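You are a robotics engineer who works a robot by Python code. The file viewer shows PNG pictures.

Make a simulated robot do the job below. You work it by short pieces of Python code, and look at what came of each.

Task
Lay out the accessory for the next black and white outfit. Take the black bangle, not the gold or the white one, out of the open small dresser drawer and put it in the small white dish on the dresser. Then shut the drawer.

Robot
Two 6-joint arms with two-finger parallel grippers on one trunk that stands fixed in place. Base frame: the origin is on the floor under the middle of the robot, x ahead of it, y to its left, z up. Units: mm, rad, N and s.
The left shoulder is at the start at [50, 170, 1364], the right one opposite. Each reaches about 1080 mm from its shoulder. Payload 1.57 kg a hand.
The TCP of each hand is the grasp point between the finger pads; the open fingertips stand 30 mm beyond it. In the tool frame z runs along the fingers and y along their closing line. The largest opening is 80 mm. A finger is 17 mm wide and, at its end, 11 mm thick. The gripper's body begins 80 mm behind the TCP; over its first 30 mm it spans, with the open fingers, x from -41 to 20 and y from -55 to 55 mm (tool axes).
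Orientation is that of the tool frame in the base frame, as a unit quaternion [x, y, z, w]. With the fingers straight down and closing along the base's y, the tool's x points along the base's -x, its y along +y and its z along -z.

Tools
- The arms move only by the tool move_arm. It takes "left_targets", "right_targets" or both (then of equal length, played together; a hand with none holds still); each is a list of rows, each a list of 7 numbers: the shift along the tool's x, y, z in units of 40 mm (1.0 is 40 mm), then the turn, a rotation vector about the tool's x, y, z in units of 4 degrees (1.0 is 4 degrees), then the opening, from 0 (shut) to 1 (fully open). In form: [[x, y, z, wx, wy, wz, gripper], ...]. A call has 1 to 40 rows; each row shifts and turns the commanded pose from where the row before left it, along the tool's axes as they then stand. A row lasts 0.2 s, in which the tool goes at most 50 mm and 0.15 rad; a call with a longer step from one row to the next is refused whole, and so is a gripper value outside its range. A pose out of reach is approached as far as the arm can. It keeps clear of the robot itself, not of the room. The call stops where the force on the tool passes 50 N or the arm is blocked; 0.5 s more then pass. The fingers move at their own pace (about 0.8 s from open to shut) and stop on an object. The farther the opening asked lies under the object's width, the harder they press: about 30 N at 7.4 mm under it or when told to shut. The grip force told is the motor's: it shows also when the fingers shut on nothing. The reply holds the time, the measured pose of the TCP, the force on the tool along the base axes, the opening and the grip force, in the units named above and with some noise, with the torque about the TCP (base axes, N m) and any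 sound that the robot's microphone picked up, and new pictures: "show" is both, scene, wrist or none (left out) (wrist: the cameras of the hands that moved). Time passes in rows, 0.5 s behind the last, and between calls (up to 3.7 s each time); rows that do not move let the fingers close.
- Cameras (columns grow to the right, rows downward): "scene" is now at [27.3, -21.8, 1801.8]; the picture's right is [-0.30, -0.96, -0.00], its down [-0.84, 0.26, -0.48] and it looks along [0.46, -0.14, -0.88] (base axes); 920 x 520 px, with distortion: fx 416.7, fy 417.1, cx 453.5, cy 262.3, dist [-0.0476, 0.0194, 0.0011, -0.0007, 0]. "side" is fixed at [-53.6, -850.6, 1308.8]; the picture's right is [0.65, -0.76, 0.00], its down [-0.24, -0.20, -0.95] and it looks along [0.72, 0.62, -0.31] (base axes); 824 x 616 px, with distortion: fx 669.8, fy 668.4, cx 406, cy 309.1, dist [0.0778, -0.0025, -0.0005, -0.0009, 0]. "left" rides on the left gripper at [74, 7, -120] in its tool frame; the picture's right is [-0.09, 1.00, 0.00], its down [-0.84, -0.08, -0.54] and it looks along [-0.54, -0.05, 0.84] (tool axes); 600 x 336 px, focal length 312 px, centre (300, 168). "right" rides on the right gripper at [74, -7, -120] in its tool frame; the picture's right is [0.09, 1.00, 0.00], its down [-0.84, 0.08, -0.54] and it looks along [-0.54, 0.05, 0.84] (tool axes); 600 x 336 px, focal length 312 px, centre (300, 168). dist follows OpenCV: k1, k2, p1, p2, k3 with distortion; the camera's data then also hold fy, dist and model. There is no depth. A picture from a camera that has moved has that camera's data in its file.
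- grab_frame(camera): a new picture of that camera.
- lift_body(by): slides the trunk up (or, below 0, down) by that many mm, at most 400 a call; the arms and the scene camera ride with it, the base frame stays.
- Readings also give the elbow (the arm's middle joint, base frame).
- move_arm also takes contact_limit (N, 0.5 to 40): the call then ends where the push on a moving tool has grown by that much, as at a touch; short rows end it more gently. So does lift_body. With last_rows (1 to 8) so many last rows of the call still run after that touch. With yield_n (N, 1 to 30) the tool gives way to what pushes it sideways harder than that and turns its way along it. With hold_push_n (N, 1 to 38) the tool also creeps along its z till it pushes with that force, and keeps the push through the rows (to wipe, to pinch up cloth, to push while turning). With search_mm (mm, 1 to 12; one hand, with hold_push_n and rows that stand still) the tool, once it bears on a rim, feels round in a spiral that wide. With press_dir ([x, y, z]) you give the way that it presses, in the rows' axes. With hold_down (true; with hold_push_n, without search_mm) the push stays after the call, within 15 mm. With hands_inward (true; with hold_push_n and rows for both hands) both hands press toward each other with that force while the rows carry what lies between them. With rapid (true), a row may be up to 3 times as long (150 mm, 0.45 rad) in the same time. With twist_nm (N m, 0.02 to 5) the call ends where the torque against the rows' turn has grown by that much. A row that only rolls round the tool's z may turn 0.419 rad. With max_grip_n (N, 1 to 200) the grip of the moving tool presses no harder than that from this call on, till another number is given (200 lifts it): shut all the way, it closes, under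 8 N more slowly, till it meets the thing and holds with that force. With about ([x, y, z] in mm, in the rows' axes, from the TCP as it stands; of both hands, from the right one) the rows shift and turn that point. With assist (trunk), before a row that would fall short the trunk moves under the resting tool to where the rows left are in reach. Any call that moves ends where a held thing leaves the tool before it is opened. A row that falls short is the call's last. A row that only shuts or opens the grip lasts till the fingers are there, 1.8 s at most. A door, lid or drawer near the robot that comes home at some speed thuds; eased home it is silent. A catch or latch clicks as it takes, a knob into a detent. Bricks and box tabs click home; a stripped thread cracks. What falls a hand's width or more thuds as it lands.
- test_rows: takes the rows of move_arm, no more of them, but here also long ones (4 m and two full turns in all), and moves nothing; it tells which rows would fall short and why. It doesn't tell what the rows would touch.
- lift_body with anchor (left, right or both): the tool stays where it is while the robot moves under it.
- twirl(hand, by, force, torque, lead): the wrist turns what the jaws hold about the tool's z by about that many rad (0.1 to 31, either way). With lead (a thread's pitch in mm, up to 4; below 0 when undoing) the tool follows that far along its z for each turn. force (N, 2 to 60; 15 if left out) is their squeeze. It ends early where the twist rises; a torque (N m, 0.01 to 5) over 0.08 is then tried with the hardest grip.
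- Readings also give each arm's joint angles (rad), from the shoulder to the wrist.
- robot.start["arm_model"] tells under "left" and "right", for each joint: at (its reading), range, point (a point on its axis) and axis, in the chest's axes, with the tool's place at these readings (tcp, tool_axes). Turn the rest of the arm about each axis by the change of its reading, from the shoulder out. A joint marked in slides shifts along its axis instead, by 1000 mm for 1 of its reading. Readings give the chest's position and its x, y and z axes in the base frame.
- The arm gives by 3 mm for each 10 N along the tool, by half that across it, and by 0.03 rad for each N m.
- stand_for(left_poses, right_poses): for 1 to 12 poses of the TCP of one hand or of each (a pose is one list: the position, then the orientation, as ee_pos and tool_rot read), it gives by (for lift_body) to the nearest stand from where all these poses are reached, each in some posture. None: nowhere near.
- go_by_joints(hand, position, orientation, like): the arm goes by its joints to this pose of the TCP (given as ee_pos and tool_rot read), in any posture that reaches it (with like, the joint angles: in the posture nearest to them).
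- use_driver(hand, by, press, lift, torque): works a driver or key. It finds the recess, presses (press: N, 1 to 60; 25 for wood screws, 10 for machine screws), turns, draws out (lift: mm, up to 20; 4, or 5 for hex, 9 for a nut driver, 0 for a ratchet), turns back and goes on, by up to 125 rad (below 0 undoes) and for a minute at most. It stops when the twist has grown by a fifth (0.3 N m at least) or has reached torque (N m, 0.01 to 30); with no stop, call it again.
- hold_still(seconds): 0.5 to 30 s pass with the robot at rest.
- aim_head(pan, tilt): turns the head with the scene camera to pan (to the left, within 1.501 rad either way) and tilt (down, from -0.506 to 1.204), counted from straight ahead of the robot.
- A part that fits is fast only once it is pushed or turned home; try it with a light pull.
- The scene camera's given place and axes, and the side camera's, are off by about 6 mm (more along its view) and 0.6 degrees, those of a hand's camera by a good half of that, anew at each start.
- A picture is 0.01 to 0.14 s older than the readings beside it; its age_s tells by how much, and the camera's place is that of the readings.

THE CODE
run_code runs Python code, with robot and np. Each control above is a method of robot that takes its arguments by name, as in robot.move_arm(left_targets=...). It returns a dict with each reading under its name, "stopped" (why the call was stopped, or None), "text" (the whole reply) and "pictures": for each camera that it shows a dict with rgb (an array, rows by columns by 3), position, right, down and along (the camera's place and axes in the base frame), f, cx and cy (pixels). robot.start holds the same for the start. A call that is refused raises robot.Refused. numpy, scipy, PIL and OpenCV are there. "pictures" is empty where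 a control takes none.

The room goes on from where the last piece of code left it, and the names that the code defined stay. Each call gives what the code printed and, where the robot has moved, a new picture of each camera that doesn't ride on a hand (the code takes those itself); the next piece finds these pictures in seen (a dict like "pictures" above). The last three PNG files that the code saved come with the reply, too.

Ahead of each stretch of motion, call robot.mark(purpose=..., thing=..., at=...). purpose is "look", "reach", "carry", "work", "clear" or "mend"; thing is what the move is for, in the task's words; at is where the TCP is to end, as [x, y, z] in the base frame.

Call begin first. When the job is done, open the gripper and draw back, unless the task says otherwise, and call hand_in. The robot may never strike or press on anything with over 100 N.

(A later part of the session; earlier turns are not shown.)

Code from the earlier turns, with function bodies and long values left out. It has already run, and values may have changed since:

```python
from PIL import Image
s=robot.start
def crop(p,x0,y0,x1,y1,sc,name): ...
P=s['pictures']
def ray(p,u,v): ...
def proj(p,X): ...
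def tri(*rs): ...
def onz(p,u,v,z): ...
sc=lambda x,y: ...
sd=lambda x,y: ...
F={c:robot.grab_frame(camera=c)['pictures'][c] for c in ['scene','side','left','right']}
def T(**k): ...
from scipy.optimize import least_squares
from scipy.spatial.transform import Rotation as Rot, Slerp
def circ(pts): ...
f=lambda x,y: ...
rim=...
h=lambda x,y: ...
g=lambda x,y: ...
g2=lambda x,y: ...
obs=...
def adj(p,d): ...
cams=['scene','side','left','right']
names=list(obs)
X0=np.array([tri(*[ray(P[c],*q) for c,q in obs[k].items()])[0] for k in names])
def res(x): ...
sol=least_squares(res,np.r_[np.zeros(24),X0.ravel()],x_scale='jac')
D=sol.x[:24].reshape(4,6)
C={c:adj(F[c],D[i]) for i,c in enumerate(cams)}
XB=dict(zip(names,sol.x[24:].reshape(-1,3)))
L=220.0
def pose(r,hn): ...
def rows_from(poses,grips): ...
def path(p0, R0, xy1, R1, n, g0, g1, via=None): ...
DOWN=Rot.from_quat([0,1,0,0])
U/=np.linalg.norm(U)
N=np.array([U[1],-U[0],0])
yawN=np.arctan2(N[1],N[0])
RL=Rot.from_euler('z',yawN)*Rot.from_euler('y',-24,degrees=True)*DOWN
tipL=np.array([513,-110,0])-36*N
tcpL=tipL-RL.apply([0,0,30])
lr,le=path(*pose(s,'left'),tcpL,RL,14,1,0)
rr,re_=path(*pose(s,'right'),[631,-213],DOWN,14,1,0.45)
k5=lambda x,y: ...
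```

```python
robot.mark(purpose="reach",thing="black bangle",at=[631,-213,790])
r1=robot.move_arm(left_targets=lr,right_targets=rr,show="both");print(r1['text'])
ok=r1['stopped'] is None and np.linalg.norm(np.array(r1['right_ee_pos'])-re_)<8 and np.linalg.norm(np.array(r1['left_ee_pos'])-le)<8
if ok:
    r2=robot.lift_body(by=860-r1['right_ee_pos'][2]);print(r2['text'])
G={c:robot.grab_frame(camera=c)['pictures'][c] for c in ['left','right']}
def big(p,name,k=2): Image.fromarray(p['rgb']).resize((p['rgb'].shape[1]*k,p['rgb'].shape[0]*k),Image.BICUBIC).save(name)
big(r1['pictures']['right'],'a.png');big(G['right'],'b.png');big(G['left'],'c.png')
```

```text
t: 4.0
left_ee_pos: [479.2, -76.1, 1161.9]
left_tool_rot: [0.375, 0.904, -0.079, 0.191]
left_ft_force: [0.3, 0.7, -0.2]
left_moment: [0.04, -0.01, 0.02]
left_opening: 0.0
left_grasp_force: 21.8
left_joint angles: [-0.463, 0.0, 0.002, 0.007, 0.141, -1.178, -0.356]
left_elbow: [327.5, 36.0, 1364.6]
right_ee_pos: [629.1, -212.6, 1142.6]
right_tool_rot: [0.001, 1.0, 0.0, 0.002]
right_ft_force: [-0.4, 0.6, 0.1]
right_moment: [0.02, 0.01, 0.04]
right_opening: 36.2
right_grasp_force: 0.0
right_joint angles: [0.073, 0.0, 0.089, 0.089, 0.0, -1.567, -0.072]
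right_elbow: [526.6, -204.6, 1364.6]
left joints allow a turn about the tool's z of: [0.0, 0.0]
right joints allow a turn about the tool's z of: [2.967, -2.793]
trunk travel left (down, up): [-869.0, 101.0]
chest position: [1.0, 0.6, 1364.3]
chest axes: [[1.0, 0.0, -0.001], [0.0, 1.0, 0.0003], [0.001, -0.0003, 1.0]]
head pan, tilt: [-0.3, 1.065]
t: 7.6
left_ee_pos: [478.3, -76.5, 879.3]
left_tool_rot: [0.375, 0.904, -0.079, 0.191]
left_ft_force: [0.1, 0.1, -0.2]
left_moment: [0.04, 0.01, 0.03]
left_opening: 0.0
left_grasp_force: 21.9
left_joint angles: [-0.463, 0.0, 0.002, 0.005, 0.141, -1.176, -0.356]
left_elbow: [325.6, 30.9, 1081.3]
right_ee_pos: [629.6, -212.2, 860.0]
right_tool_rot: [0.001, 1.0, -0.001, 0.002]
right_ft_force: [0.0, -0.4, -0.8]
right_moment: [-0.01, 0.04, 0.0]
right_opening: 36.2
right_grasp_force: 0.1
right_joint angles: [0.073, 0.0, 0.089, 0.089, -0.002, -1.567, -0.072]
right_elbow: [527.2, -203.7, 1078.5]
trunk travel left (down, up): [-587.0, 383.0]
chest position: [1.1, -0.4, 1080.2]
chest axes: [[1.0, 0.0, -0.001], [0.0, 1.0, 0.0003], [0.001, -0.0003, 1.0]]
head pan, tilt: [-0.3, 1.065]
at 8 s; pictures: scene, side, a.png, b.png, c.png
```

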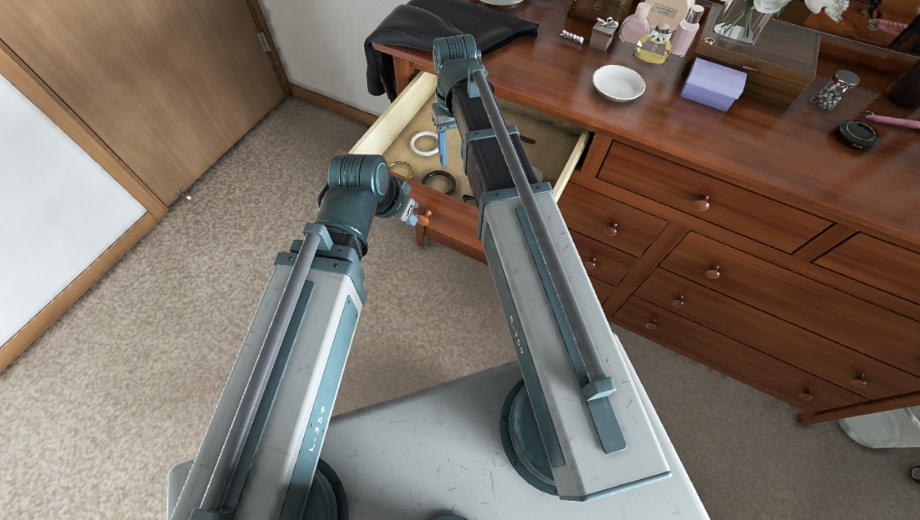

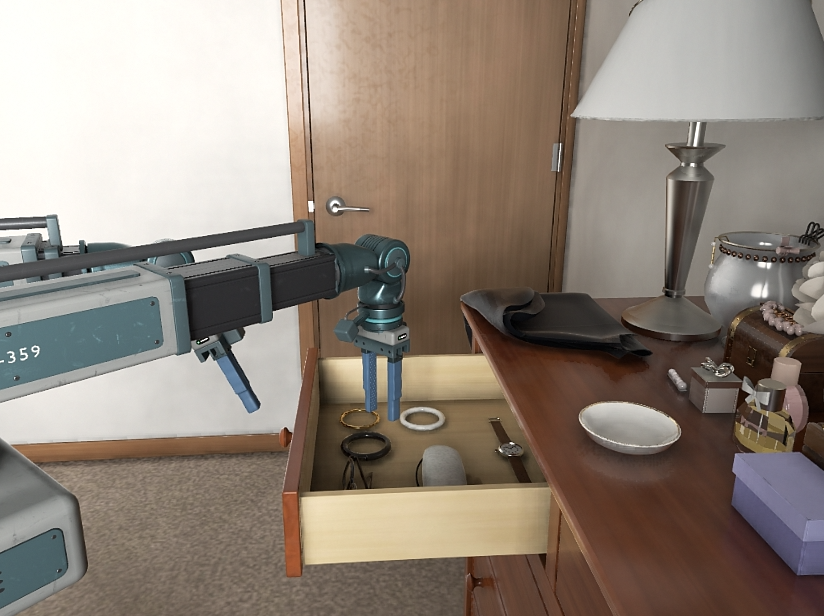

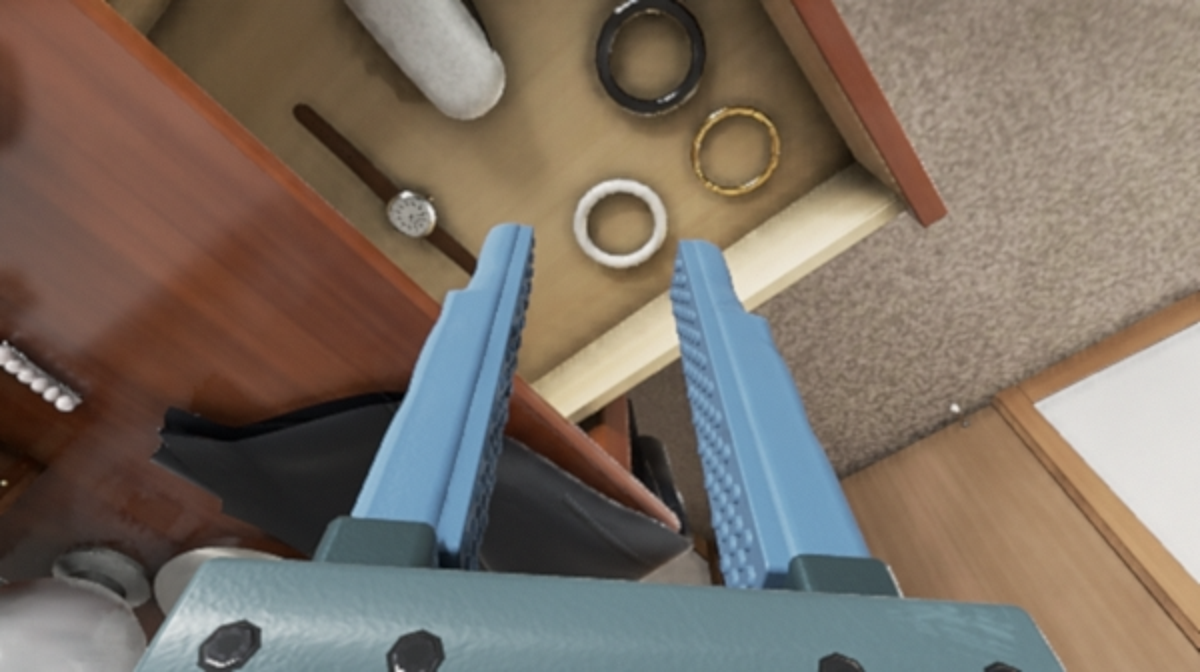

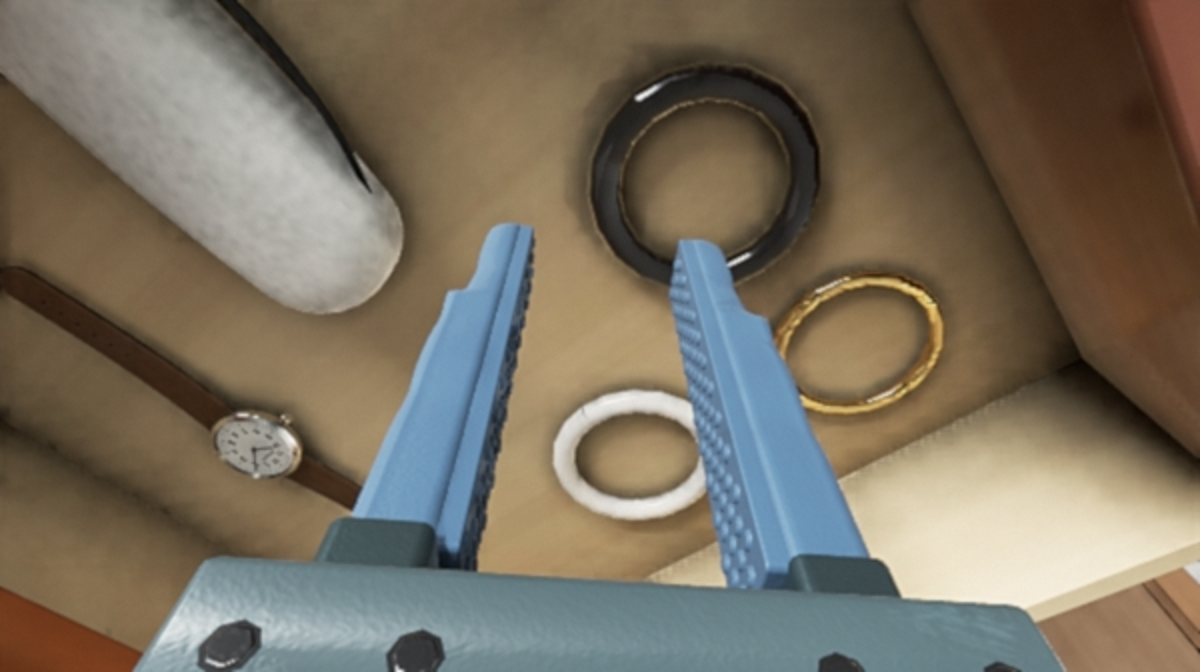

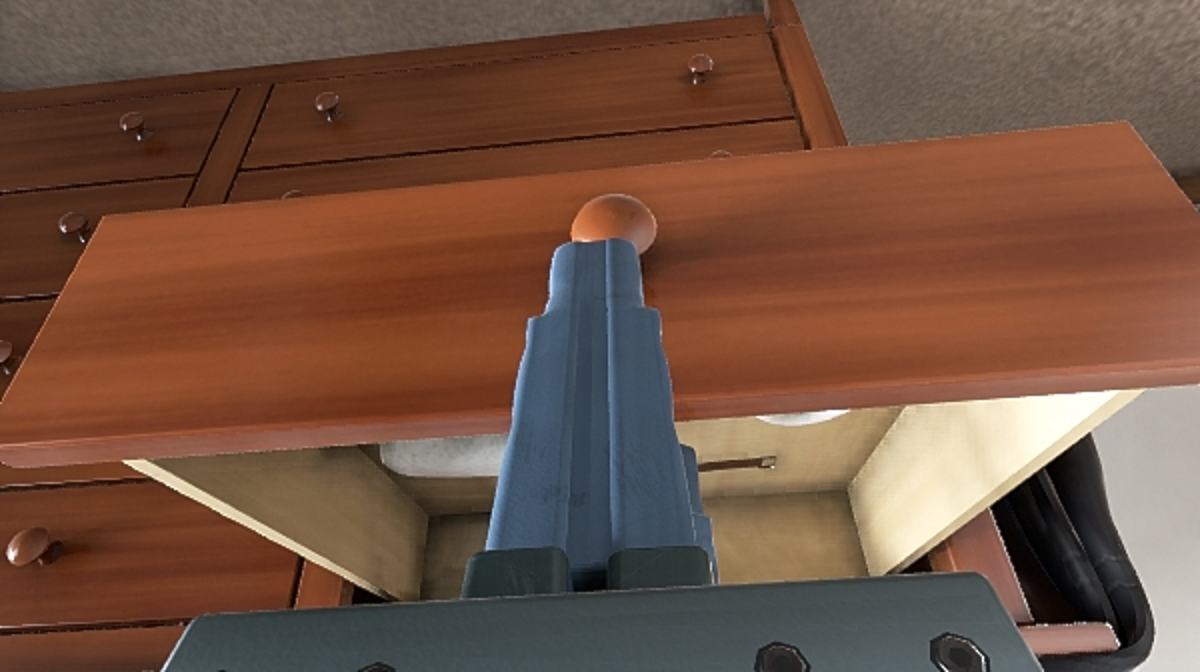

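```python
A=r1['pictures']['right'];B=G['right']
outB=[(590,185),(606,125),(650,82),(720,65),(780,85),(819,160),(808,220),(770,264),(640,275),(604,238)]
inB=[(622,190),(632,148),(665,112),(715,101),(760,116),(789,170),(780,213),(750,245),(660,255),(632,227)]
outA=[(596,58),(606,20),(690,14),(706,55),(695,93),(650,116),(612,98)]
inA=[(611,58),(620,27),(652,12),(680,25),(691,55),(682,83),(650,100),(622,88)]
for z in [758,762,766,770]:
    print(z,[circ([onz(c,*h(*q),z) for q in Q])[:2] for c,Q in [(B,outB),(B,inB),(A,outA),(A,inA)]])
print('watch',tri(ray(A,*h(412,214)),ray(B,*h(257,444))))
print('white',tri(ray(A,*h(620,223)),ray(B,*h(636,455))))
print('gold',tri(ray(A,*h(736,151)),ray(B,*h(859,344))))
p,R=pose(r2,'right')
for y in [-18.1,18.1]:
    for x in [8.5,-8.5]: print(x,y,(proj(B,p+R.apply([x,y,30]))+.5)*2)
pl,Rl=pose(r2,'left')
print('left tip',(proj(G['left'],pl+Rl.apply([8.5,0,30]))+.5)*2)
print('knob',tri(ray(G['left'],*h(614,227)),ray(C['side'],*sd(72,321)),ray(C['right'],*h(1035,303))))
for y in [-23.6,23.6]: print('side tips',proj(C['side'],p+R.apply([0,y,30])),proj(F['side'],p+R.apply([0,y,30])))
print('side ltip',proj(C['side'],pl+Rl.apply([0,0,30])))
crop(seen['side'],220,370,420,470,6,'a.png')
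big(r1['pictures']['left'],'b.png')
crop(r1['pictures']['scene'],530,20,790,230,4,'c.png')
```

```text
758 [(array([ 630.9, -176. ]), np.float64(42.3)), (array([ 630.7, -175.8]), np.float64(30.8)), (array([ 631.9, -174.8]), np.float64(41.5)), (array([ 630.9, -175.2]), np.float64(30.3))]
762 [(array([ 629.5, -176.8]), np.float64(41.5)), (array([ 629.4, -176.6]), np.float64(30.2)), (array([ 631.3, -175.2]), np.float64(41.1)), (array([ 630.3, -175.6]), np.float64(30.1))]
766 [(array([ 628.2, -177.6]), np.float64(40.8)), (array([ 628. , -177.4]), np.float64(29.7)), (array([ 630.7, -175.5]), np.float64(40.8)), (array([ 629.7, -175.9]), np.float64(29.9))]
770 [(array([ 626.8, -178.4]), np.float64(40.0)), (array([ 626.7, -178.2]), np.float64(29.1)), (array([ 630.1, -175.9]), np.float64(40.5)), (array([ 629.1, -176.3]), np.float64(29.6))]
watch (array([ 768.4, -360.7,  766.3]), [0.7, 0.7])
white (array([ 763.2, -184.6,  761.2]), [0.4, 0.4])
gold (array([694.5, -96.2, 755.9]), [0.3, 0.3])
8.5 -18.1 [[541.7768847  228.16180388]]
-8.5 -18.1 [[539.12014218 285.90835416]]
8.5 18.1 [[679.73765422 240.24997246]]
-8.5 18.1 [[669.8025398  296.73493385]]
left tip [[596.24591515 231.08172414]]
knob (array([ 518.5, -111. ,  803.6]), [1.4, 1.2, 0.4])
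side tips [[392.44618718 420.2773066 ]] [[393.01610627 419.2125347 ]]
side tips [[370.03512497 411.17223731]] [[370.60431072 410.05180775]]
side ltip [[253.50833235 411.0678417 ]]
at 8 s; pictures: a.png, b.png, c.png
```

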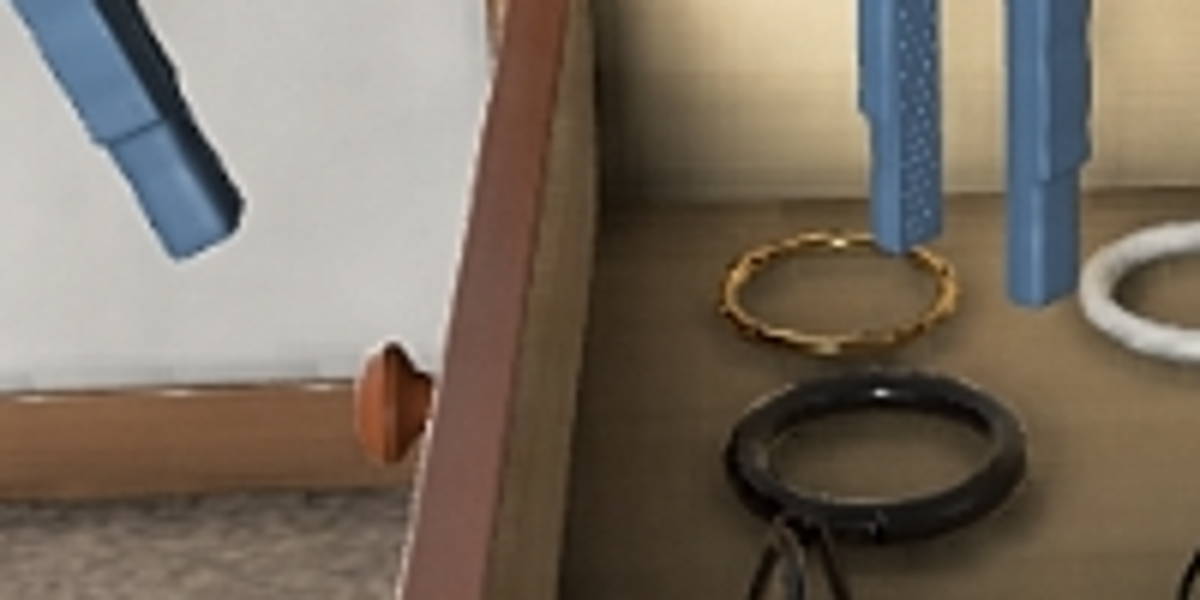

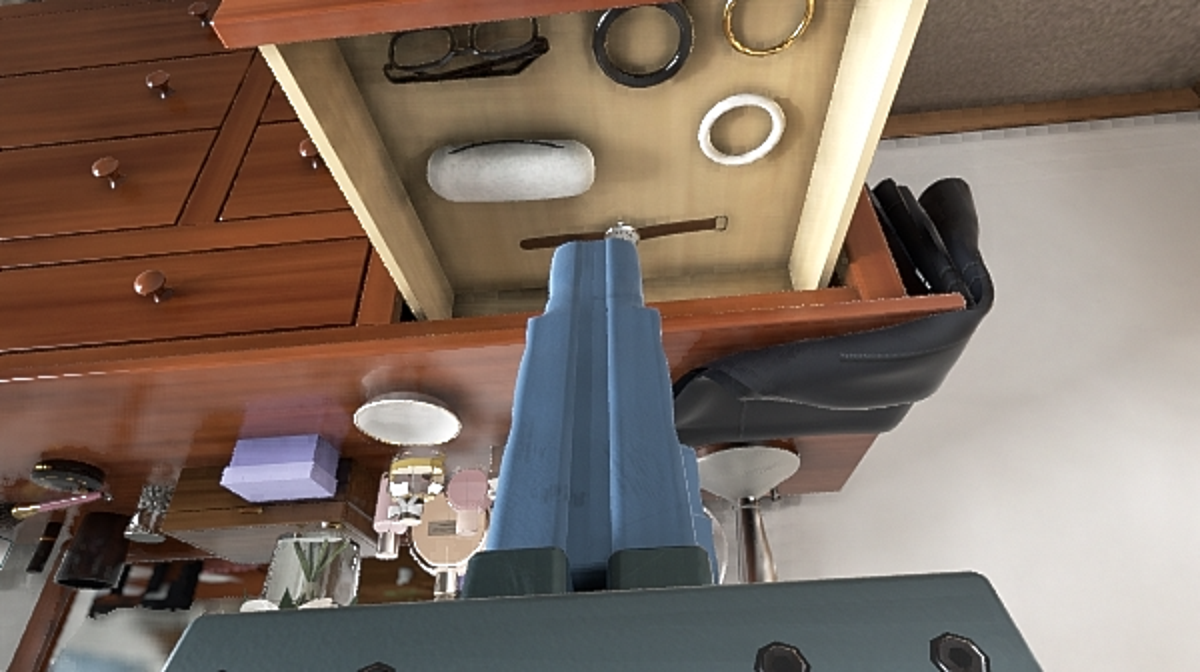

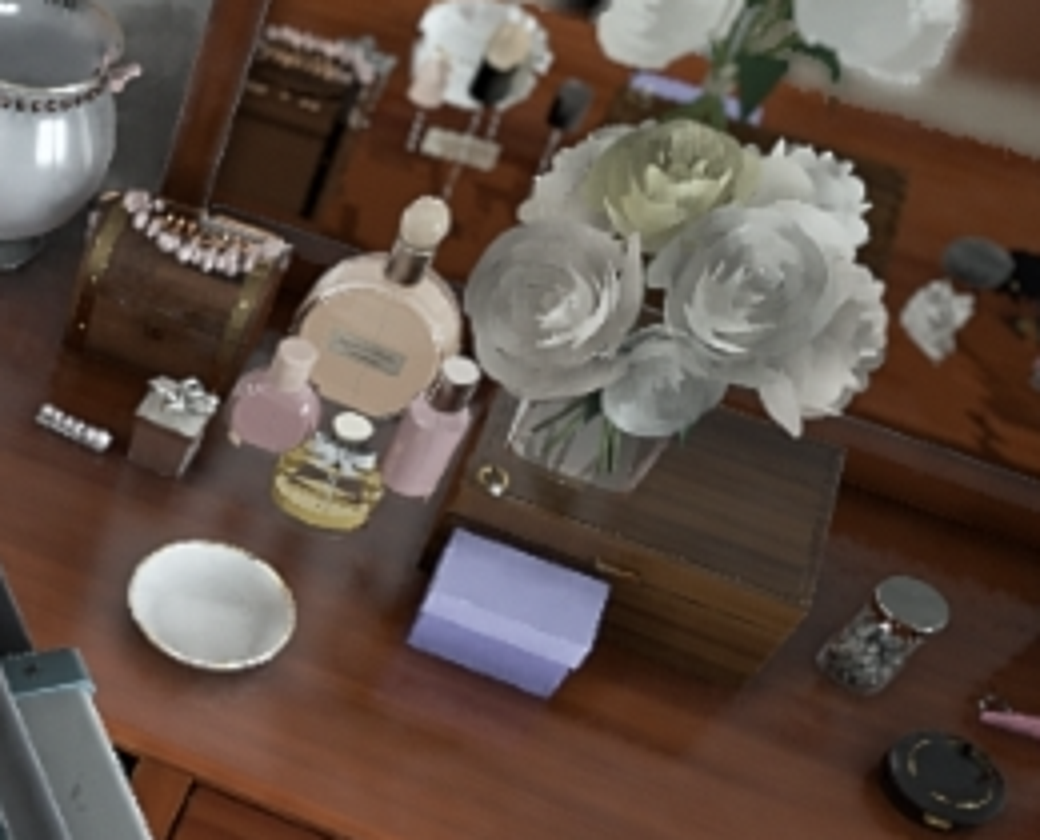

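```python
robot.mark(purpose="reach",thing="black bangle",at=[629.6,-212.2,788.5])
r3=robot.lift_body(by=788.5-r2['right_ee_pos'][2],contact_limit=4);print(r3['text'])
G3={c:robot.grab_frame(camera=c)['pictures'][c] for c in ['left','right','side']}
big(G3['right'],'a.png');crop(G3['side'],220,390,420,490,6,'b.png')
```

```text
t: 12.9
left_ee_pos: [477.5, -74.6, 807.5]
left_tool_rot: [0.375, 0.904, -0.079, 0.191]
left_ft_force: [0.2, 0.1, 0.2]
left_moment: [-0.02, 0.0, 0.0]
left_opening: 0.0
left_grasp_force: 21.9
left_joint angles: [-0.461, 0.0, 0.002, 0.005, 0.141, -1.178, -0.356]
left_elbow: [327.9, 30.8, 1007.8]
right_ee_pos: [630.1, -212.4, 789.2]
right_tool_rot: [0.001, 1.0, 0.0, 0.002]
right_ft_force: [0.6, 0.6, 0.7]
right_moment: [-0.03, 0.01, -0.02]
right_opening: 36.2
right_grasp_force: 0.0
right_joint angles: [0.073, 0.0, 0.089, 0.089, 0.0, -1.567, -0.072]
right_elbow: [527.3, -207.1, 1007.7]
trunk travel left (down, up): [-515.0, 455.0]
chest position: [1.1, -0.2, 1008.7]
chest axes: [[1.0, 0.0, -0.001], [0.0, 1.0, 0.0003], [0.001, -0.0003, 1.0]]
head pan, tilt: [-0.3, 1.065]
at 13 s; pictures: scene, side, a.png, b.png
```

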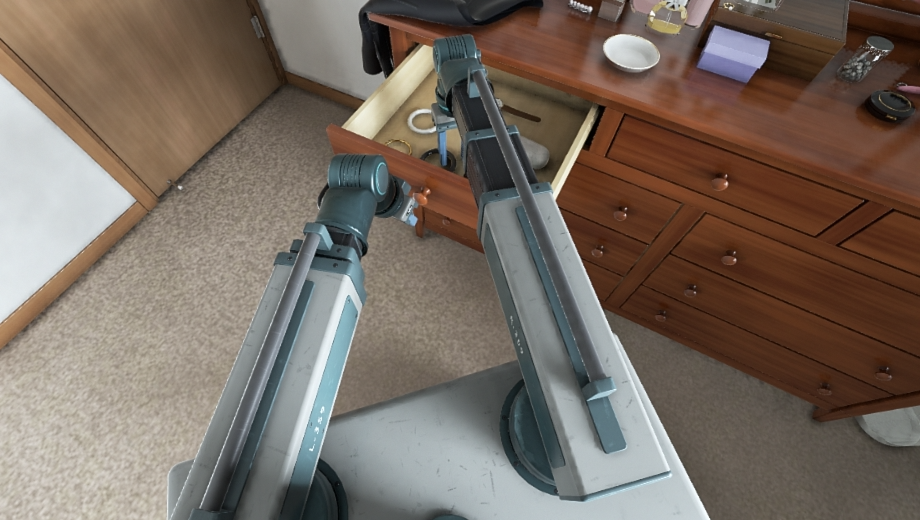

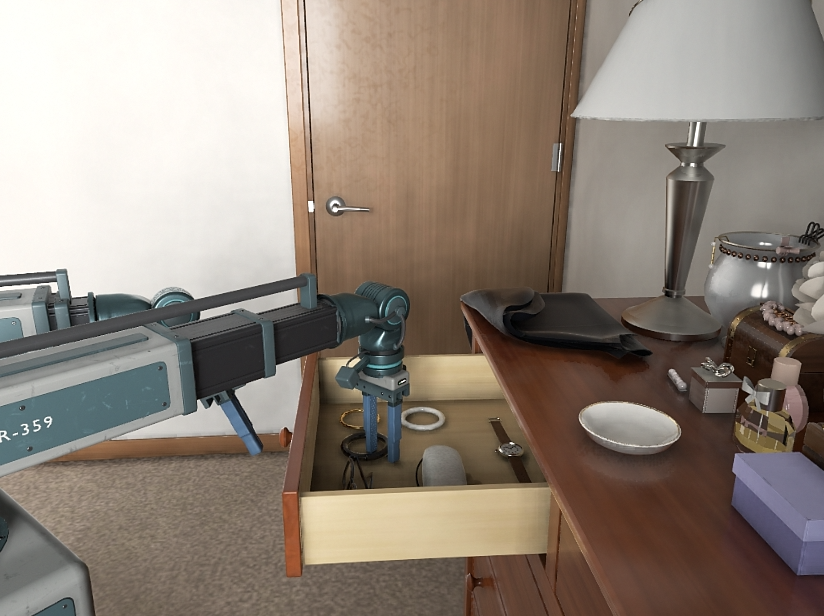

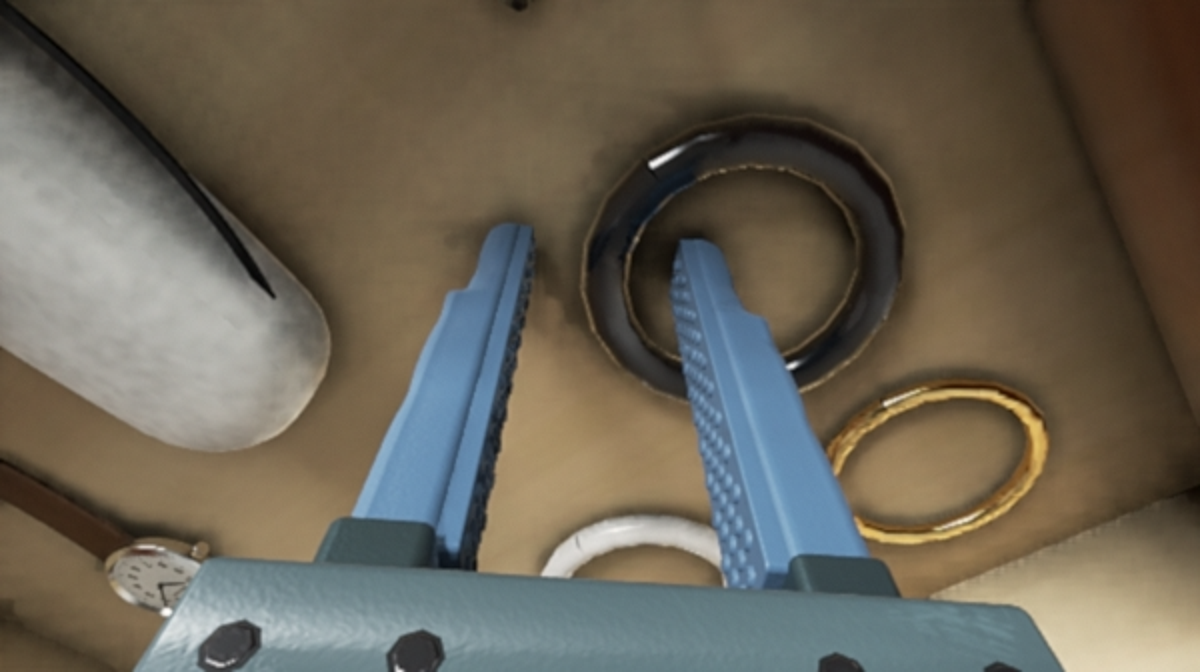

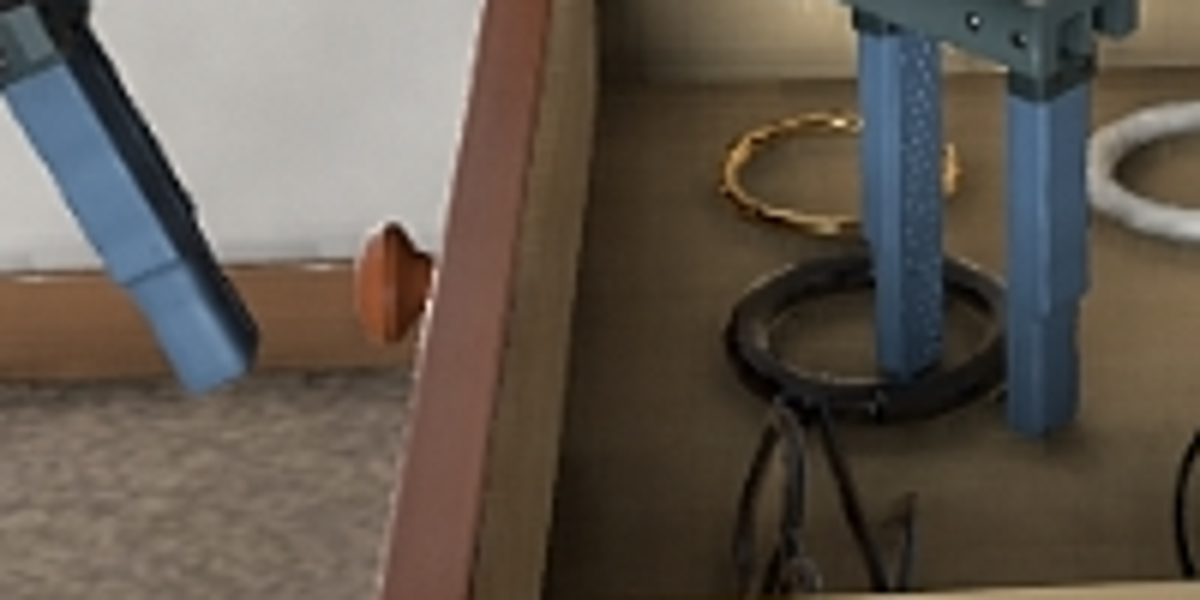

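```python
E=G3['right']
outE=[(584,275),(595,220),(640,160),(700,124),(765,114),(830,132),(885,175),(904,250),(888,315),(850,362),(810,388),(670,395),(625,368),(593,325)]
inE=[(627,275),(640,230),(680,190),(750,167),(810,180),(848,210),(859,260),(845,305),(800,348),(665,352),(637,322)]
for z in [756,759,762,765,768]:
    print(z,[circ([onz(c,*h(*q),z) for q in Q])[:2] for c,Q in [(E,outE),(E,inE),(B,outB),(B,inB)]])
p,R=pose(r3,'right')
for y in [-23.6,23.6]: print('side tips',(proj(F['side'],p+R.apply([0,y,30]))+.5-[220,390])*6)
for z in [756,759,762,765]: print(z,(proj(F['side'],[629.7,-176.6,z])+.5-[220,390])*6)
```

```text
756 [(array([ 632.3, -174.5]), np.float64(44.1)), (array([ 631.5, -175.1]), np.float64(31.4)), (array([ 631.6, -175.6]), np.float64(42.7)), (array([ 631.4, -175.4]), np.float64(31.1))]
759 [(array([ 630.8, -175.4]), np.float64(43.2)), (array([ 630., -176.]), np.float64(30.8)), (array([ 630.5, -176.2]), np.float64(42.1)), (array([ 630.4, -176. ]), np.float64(30.6))]
762 [(array([ 629.3, -176.3]), np.float64(42.4)), (array([ 628.5, -176.9]), np.float64(30.1)), (array([ 629.5, -176.8]), np.float64(41.5)), (array([ 629.4, -176.6]), np.float64(30.2))]
765 [(array([ 627.7, -177.2]), np.float64(41.5)), (array([ 627. , -177.8]), np.float64(29.5)), (array([ 628.5, -177.4]), np.float64(41.0)), (array([ 628.4, -177.2]), np.float64(29.8))]
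768 [(array([ 626.2, -178.1]), np.float64(40.6)), (array([ 625.5, -178.7]), np.float64(28.9)), (array([ 627.5, -178. ]), np.float64(40.4)), (array([ 627.4, -177.8]), np.float64(29.4))]
side tips [[1044.21315843  424.21388973]]
side tips [[912.26059575 363.12401795]]
756 [[877.98098307 359.36386595]]
759 [[877.79441082 349.42328361]]
762 [[877.60727904 339.46771546]]
765 [[877.41958502 329.49710082]]
at 13 s; pictures: none, as the robot has not moved
```

```python
robot.mark(purpose="reach",thing="black bangle",at=[630,-212.4,789])
r4=robot.move_arm(right_targets=[[0,0,0,0,0,0,0]],max_grip_n=20,show="wrist");print(r4['text'])
big(r4['pictures']['right'],'a.png')
```

```text
t: 14.4
left_ee_pos: [477.5, -74.7, 807.5]
left_tool_rot: [0.375, 0.904, -0.079, 0.191]
left_ft_force: [0.3, 0.1, -0.3]
left_mean force: [0.09, -0.22, 0.06]
left_moment: [0.02, -0.01, 0.01]
left_opening: 0.0
left_grasp_force: 21.9
left_joint angles: [-0.461, 0.0, 0.002, 0.005, 0.141, -1.178, -0.356]
left_elbow: [327.9, 30.8, 1007.8]
right_ee_pos: [630.2, -212.5, 789.2]
right_tool_rot: [0.0, 1.0, 0.001, 0.0]
right_ft_force: [0.1, 0.9, -0.4]
right_mean force: [-0.01, 0.14, 0.09]
right_moment: [0.0, 0.03, -0.04]
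right_opening: 14.7
right_grasp_force: 19.8
right_joint angles: [0.073, 0.0, 0.091, 0.091, 0.0, -1.571, -0.073]
right_elbow: [527.6, -203.4, 1010.7]
right joints allow a turn about the tool's z of: [2.967, -2.793]
trunk travel left (down, up): [-515.0, 455.0]
chest position: [1.1, -0.2, 1008.7]
chest axes: [[1.0, 0.0, -0.001], [0.0, 1.0, 0.0003], [0.001, -0.0003, 1.0]]
head pan, tilt: [-0.3, 1.065]
at 14 s; pictures: scene, side, a.png
```

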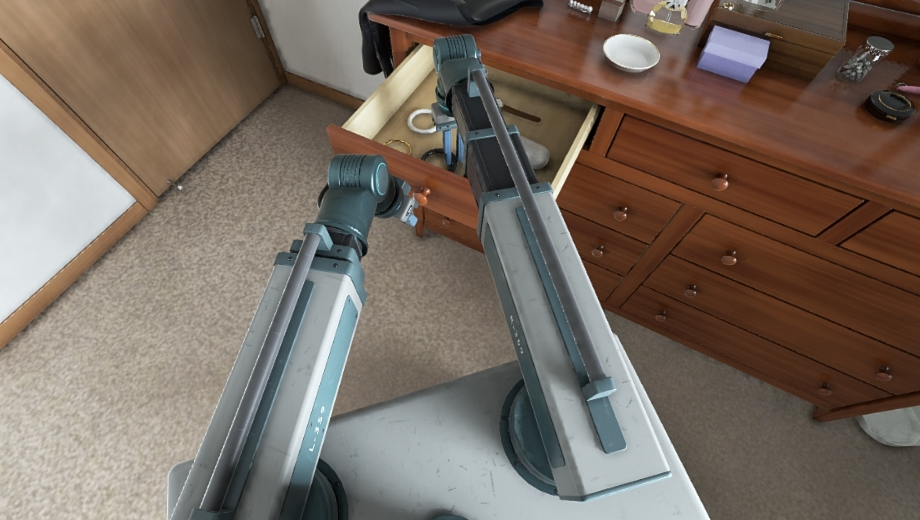

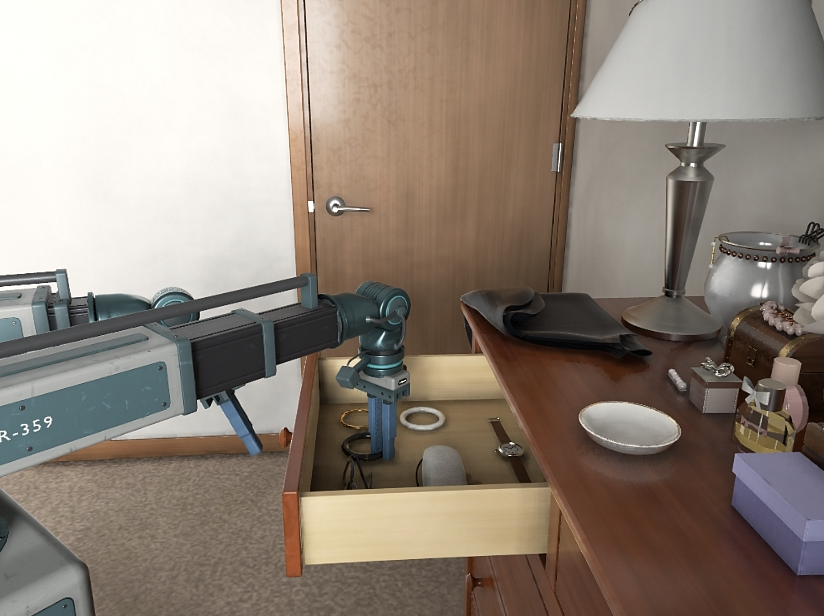

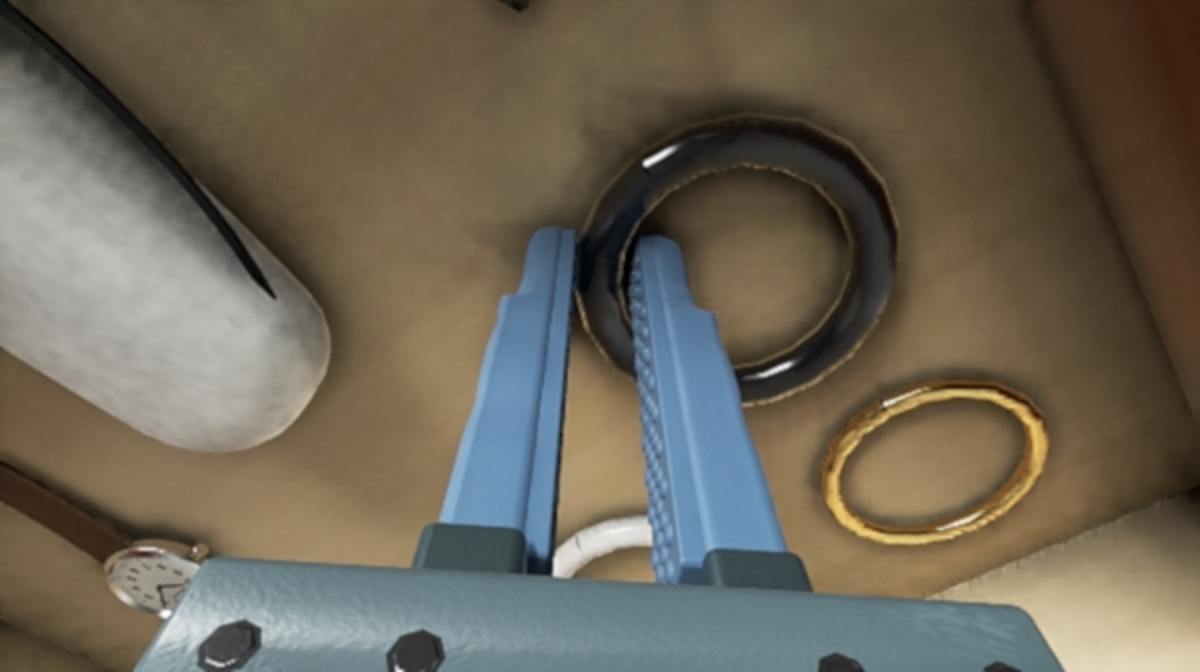

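```python
robot.mark(purpose="carry",thing="black bangle",at=[650,-617,962])
r5=robot.lift_body(by=1000-r4['right_ee_pos'][2]);print(r5['text'])
G5={c:robot.grab_frame(camera=c)['pictures'][c] for c in ['left','right','side','scene']}
big(G5['right'],'a.png');crop(G5['side'],300,270,460,370,6,'b.png')
k4=lambda x,y:(530+x/4-.5,20+y/4-.5)
k8=lambda x,y:(160+x/8-.5,180+y/8-.5)
rimR=[k8(*q) for q in [(163,500),(195,405),(300,330),(450,302),(600,333),(730,430),(790,560),(760,670),(660,740),(520,757),(350,712),(210,610)]]
rimS=[k5(*q) for q in [(161,595),(185,548),(245,526),(320,548),(370,622),(345,670),(280,688),(200,660)]]
for z in [932,936,940,944]:
    print(z,[circ([onz(c,*q,z) for q in Q])[:2] for c,Q in [(C['side'],[f(*q) for q in rim]),(F['right'],rimR),(C['right'],rimR),(C['scene'],rimS)]])
S1=adj(r1['pictures']['scene'],D[0])
for q in [(470,320),(540,395),(610,410),(660,435),(560,300)]:
    print([onz(S1,*k4(*q),z).round() for z in (1080,1130,1180)])
```

```text
t: 17.3
left_ee_pos: [479.0, -74.9, 1017.9]
left_tool_rot: [0.376, 0.903, -0.079, 0.191]
left_ft_force: [-0.2, 1.5, 0.2]
left_moment: [-0.01, 0.0, 0.02]
left_opening: 0.0
left_grasp_force: 21.9
left_joint angles: [-0.461, 0.0, 0.003, 0.003, 0.141, -1.178, -0.358]
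left_elbow: [325.4, 33.8, 1220.8]
right_ee_pos: [629.4, -212.8, 999.5]
right_tool_rot: [0.0, 1.0, 0.0, 0.0]
right_ft_force: [-0.5, 0.2, -0.8]
right_moment: [-0.01, 0.02, 0.04]
right_opening: 14.6
right_grasp_force: 19.1
right_joint angles: [0.073, 0.0, 0.091, 0.091, 0.0, -1.571, -0.073]
right_elbow: [528.0, -208.0, 1218.5]
trunk travel left (down, up): [-726.0, 244.0]
chest position: [0.6, 0.0, 1219.8]
chest axes: [[1.0, 0.0, -0.0011], [0.0, 1.0, 0.0004], [0.0011, -0.0004, 1.0]]
head pan, tilt: [-0.3, 1.065]
932 [(array([ 664.4, -581.5]), np.float64(57.9)), (array([ 659.4, -591.4]), np.float64(59.6)), (array([ 659.6, -588.9]), np.float64(59.6)), (array([ 653.8, -594.3]), np.float64(57.3))]
936 [(array([ 656.8, -584.3]), np.float64(57.3)), (array([ 655. , -590.4]), np.float64(58.9)), (array([ 655.2, -587.8]), np.float64(58.9)), (array([ 650.9, -591.6]), np.float64(57.0))]
940 [(array([ 649.2, -587.1]), np.float64(56.7)), (array([ 650.5, -589.3]), np.float64(58.2)), (array([ 650.8, -586.8]), np.float64(58.2)), (array([ 648., -589.]), np.float64(56.7))]
944 [(array([ 641.6, -590. ]), np.float64(56.1)), (array([ 646.1, -588.3]), np.float64(57.5)), (array([ 646.3, -585.7]), np.float64(57.5)), (array([ 645.2, -586.4]), np.float64(56.5))]
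[array([ 718., -766., 1080.]), array([ 670., -715., 1130.]), array([ 622., -663., 1180.])]
[array([ 645., -773., 1080.]), array([ 602., -721., 1130.]), array([ 559., -669., 1180.])]
[array([ 621., -809., 1080.]), array([ 579., -755., 1130.]), array([ 538., -700., 1180.])]
[array([ 593., -828., 1080.]), array([ 554., -772., 1130.]), array([ 514., -716., 1180.])]
[array([ 719., -835., 1080.]), array([ 671., -778., 1130.]), array([ 623., -722., 1180.])]
at 17 s; pictures: scene, side, a.png, b.png
```

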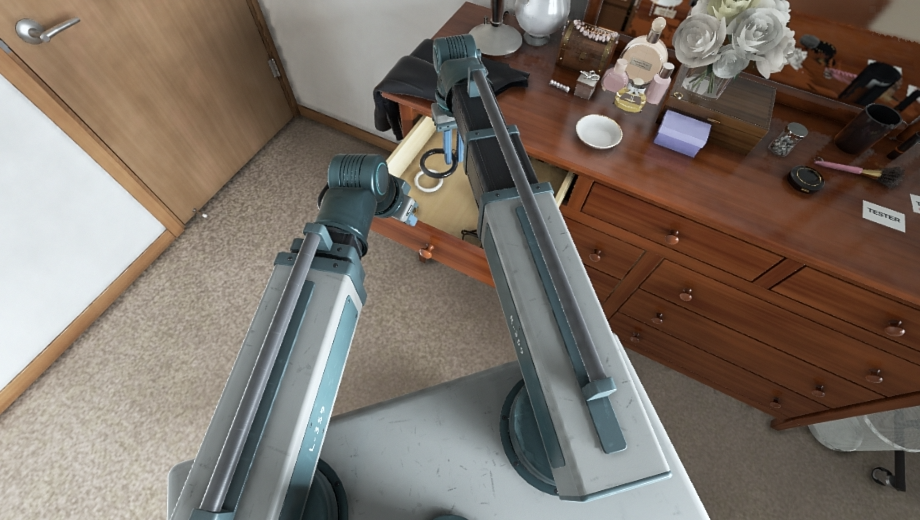

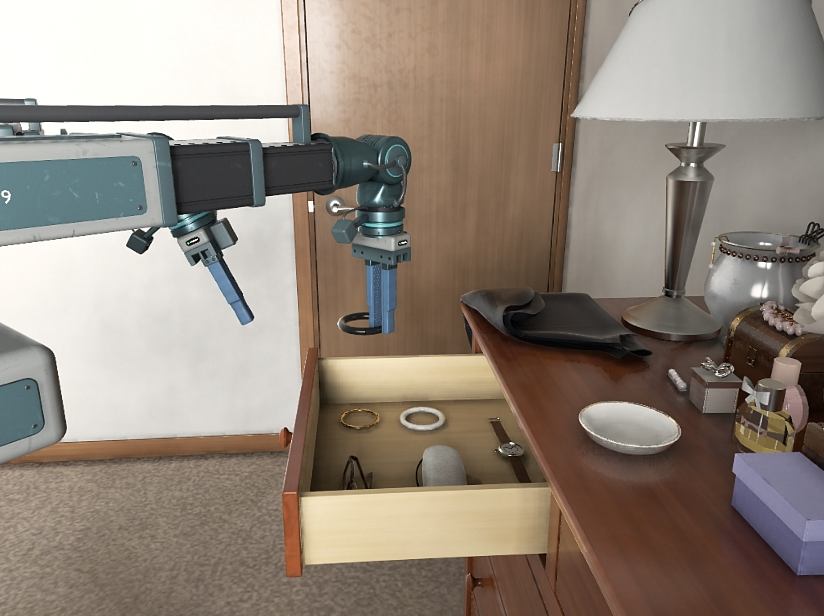

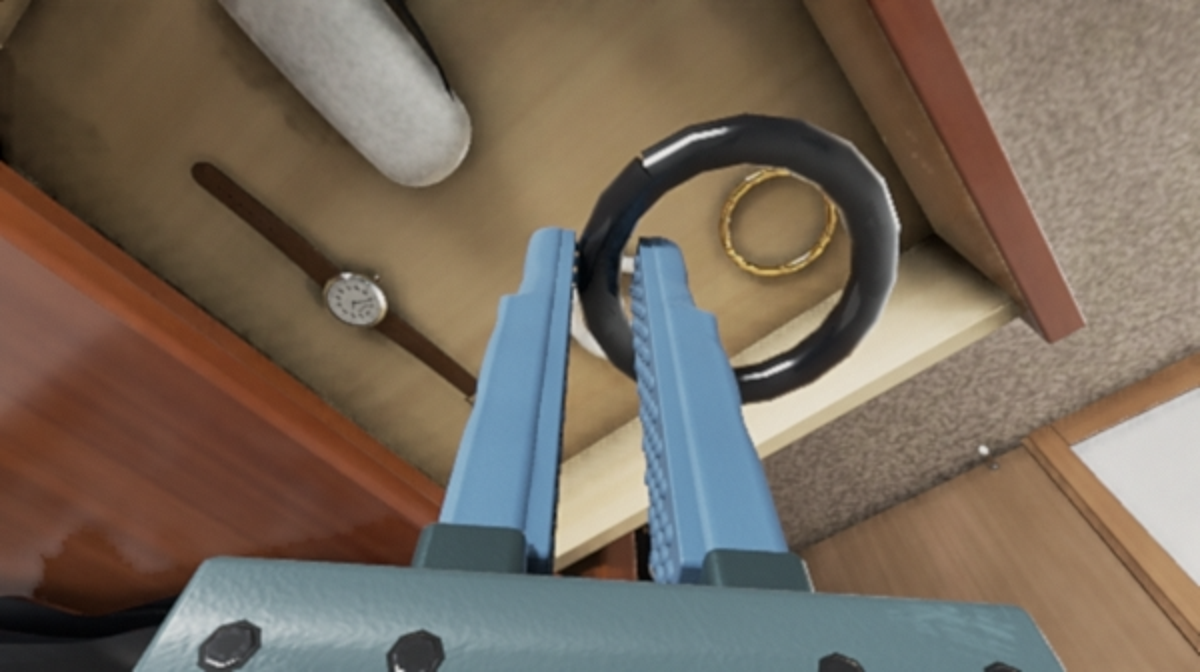

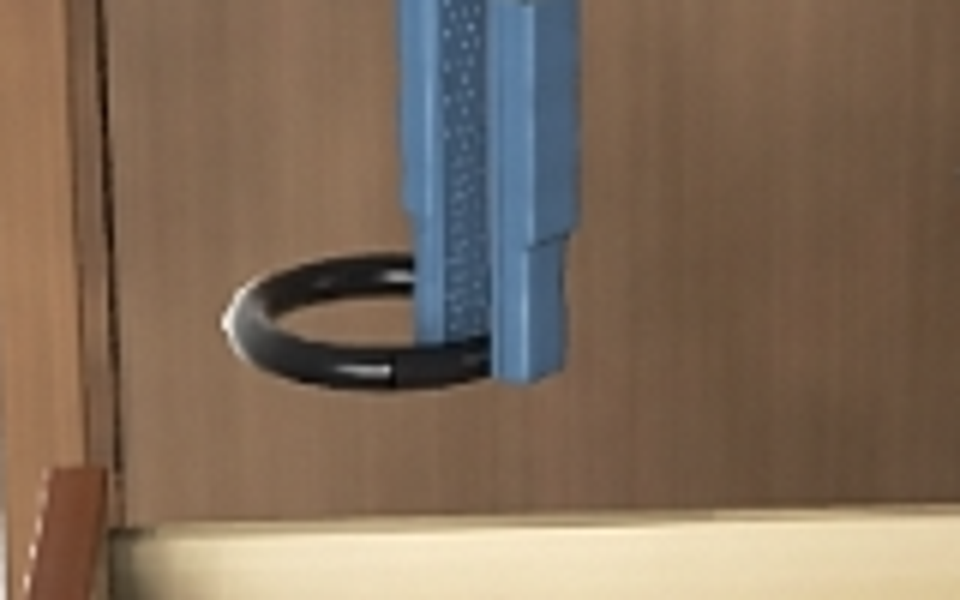

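```python
rr,re_=path(*pose(r5,'right'),[650,-616],DOWN,16,0,0)
t=robot.test_rows(right_targets=rr);print(t['text'])
if 'every row' in t['text']:
    robot.mark(purpose="carry",thing="black bangle",at=[650,-616,962])
    r6=robot.move_arm(right_targets=rr);print(r6['text'])
    G6={c:robot.grab_frame(camera=c)['pictures'][c] for c in ['right','side','scene']}
    big(G6['right'],'a.png');crop(G6['side'],555,340,715,470,7,'b.png')
```

```text
every row is in reach
t: 20.6
left_ee_pos: [478.9, -75.4, 1018.2]
left_tool_rot: [0.377, 0.903, -0.079, 0.189]
left_ft_force: [0.2, -0.3, -0.8]
left_moment: [0.0, 0.0, -0.01]
left_opening: 0.0
left_grasp_force: 21.7
left_joint angles: [-0.461, 0.0, 0.003, 0.003, 0.141, -1.178, -0.356]
left_elbow: [324.7, 30.4, 1221.9]
right_ee_pos: [646.1, -541.7, 998.8]
right_tool_rot: [0.0, 1.0, 0.001, 0.0]
right_ft_force: [0.4, -0.6, -0.8]
right_moment: [0.01, -0.01, 0.0]
right_opening: 14.6
right_grasp_force: 19.5
right_joint angles: [0.557, 0.0, 0.152, 0.152, 0.0, -1.571, -0.557]
right_elbow: [563.9, -487.3, 1220.8]
right hand out of reach, approached as far as the arm can: row 12 (row 12: the arm can't take that pose from this posture; short by 10.0 mm and 0.0 rad)
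right joints allow a turn about the tool's z of: [3.491, -2.443]
trunk travel left (down, up): [-726.0, 244.0]
chest position: [1.8, -0.8, 1221.3]
chest axes: [[1.0, -0.0001, -0.0011], [0.0001, 1.0, 0.0008], [0.0011, -0.0008, 1.0]]
head pan, tilt: [-0.3, 1.065]
at 21 s; pictures: scene, side, a.png, b.png
```

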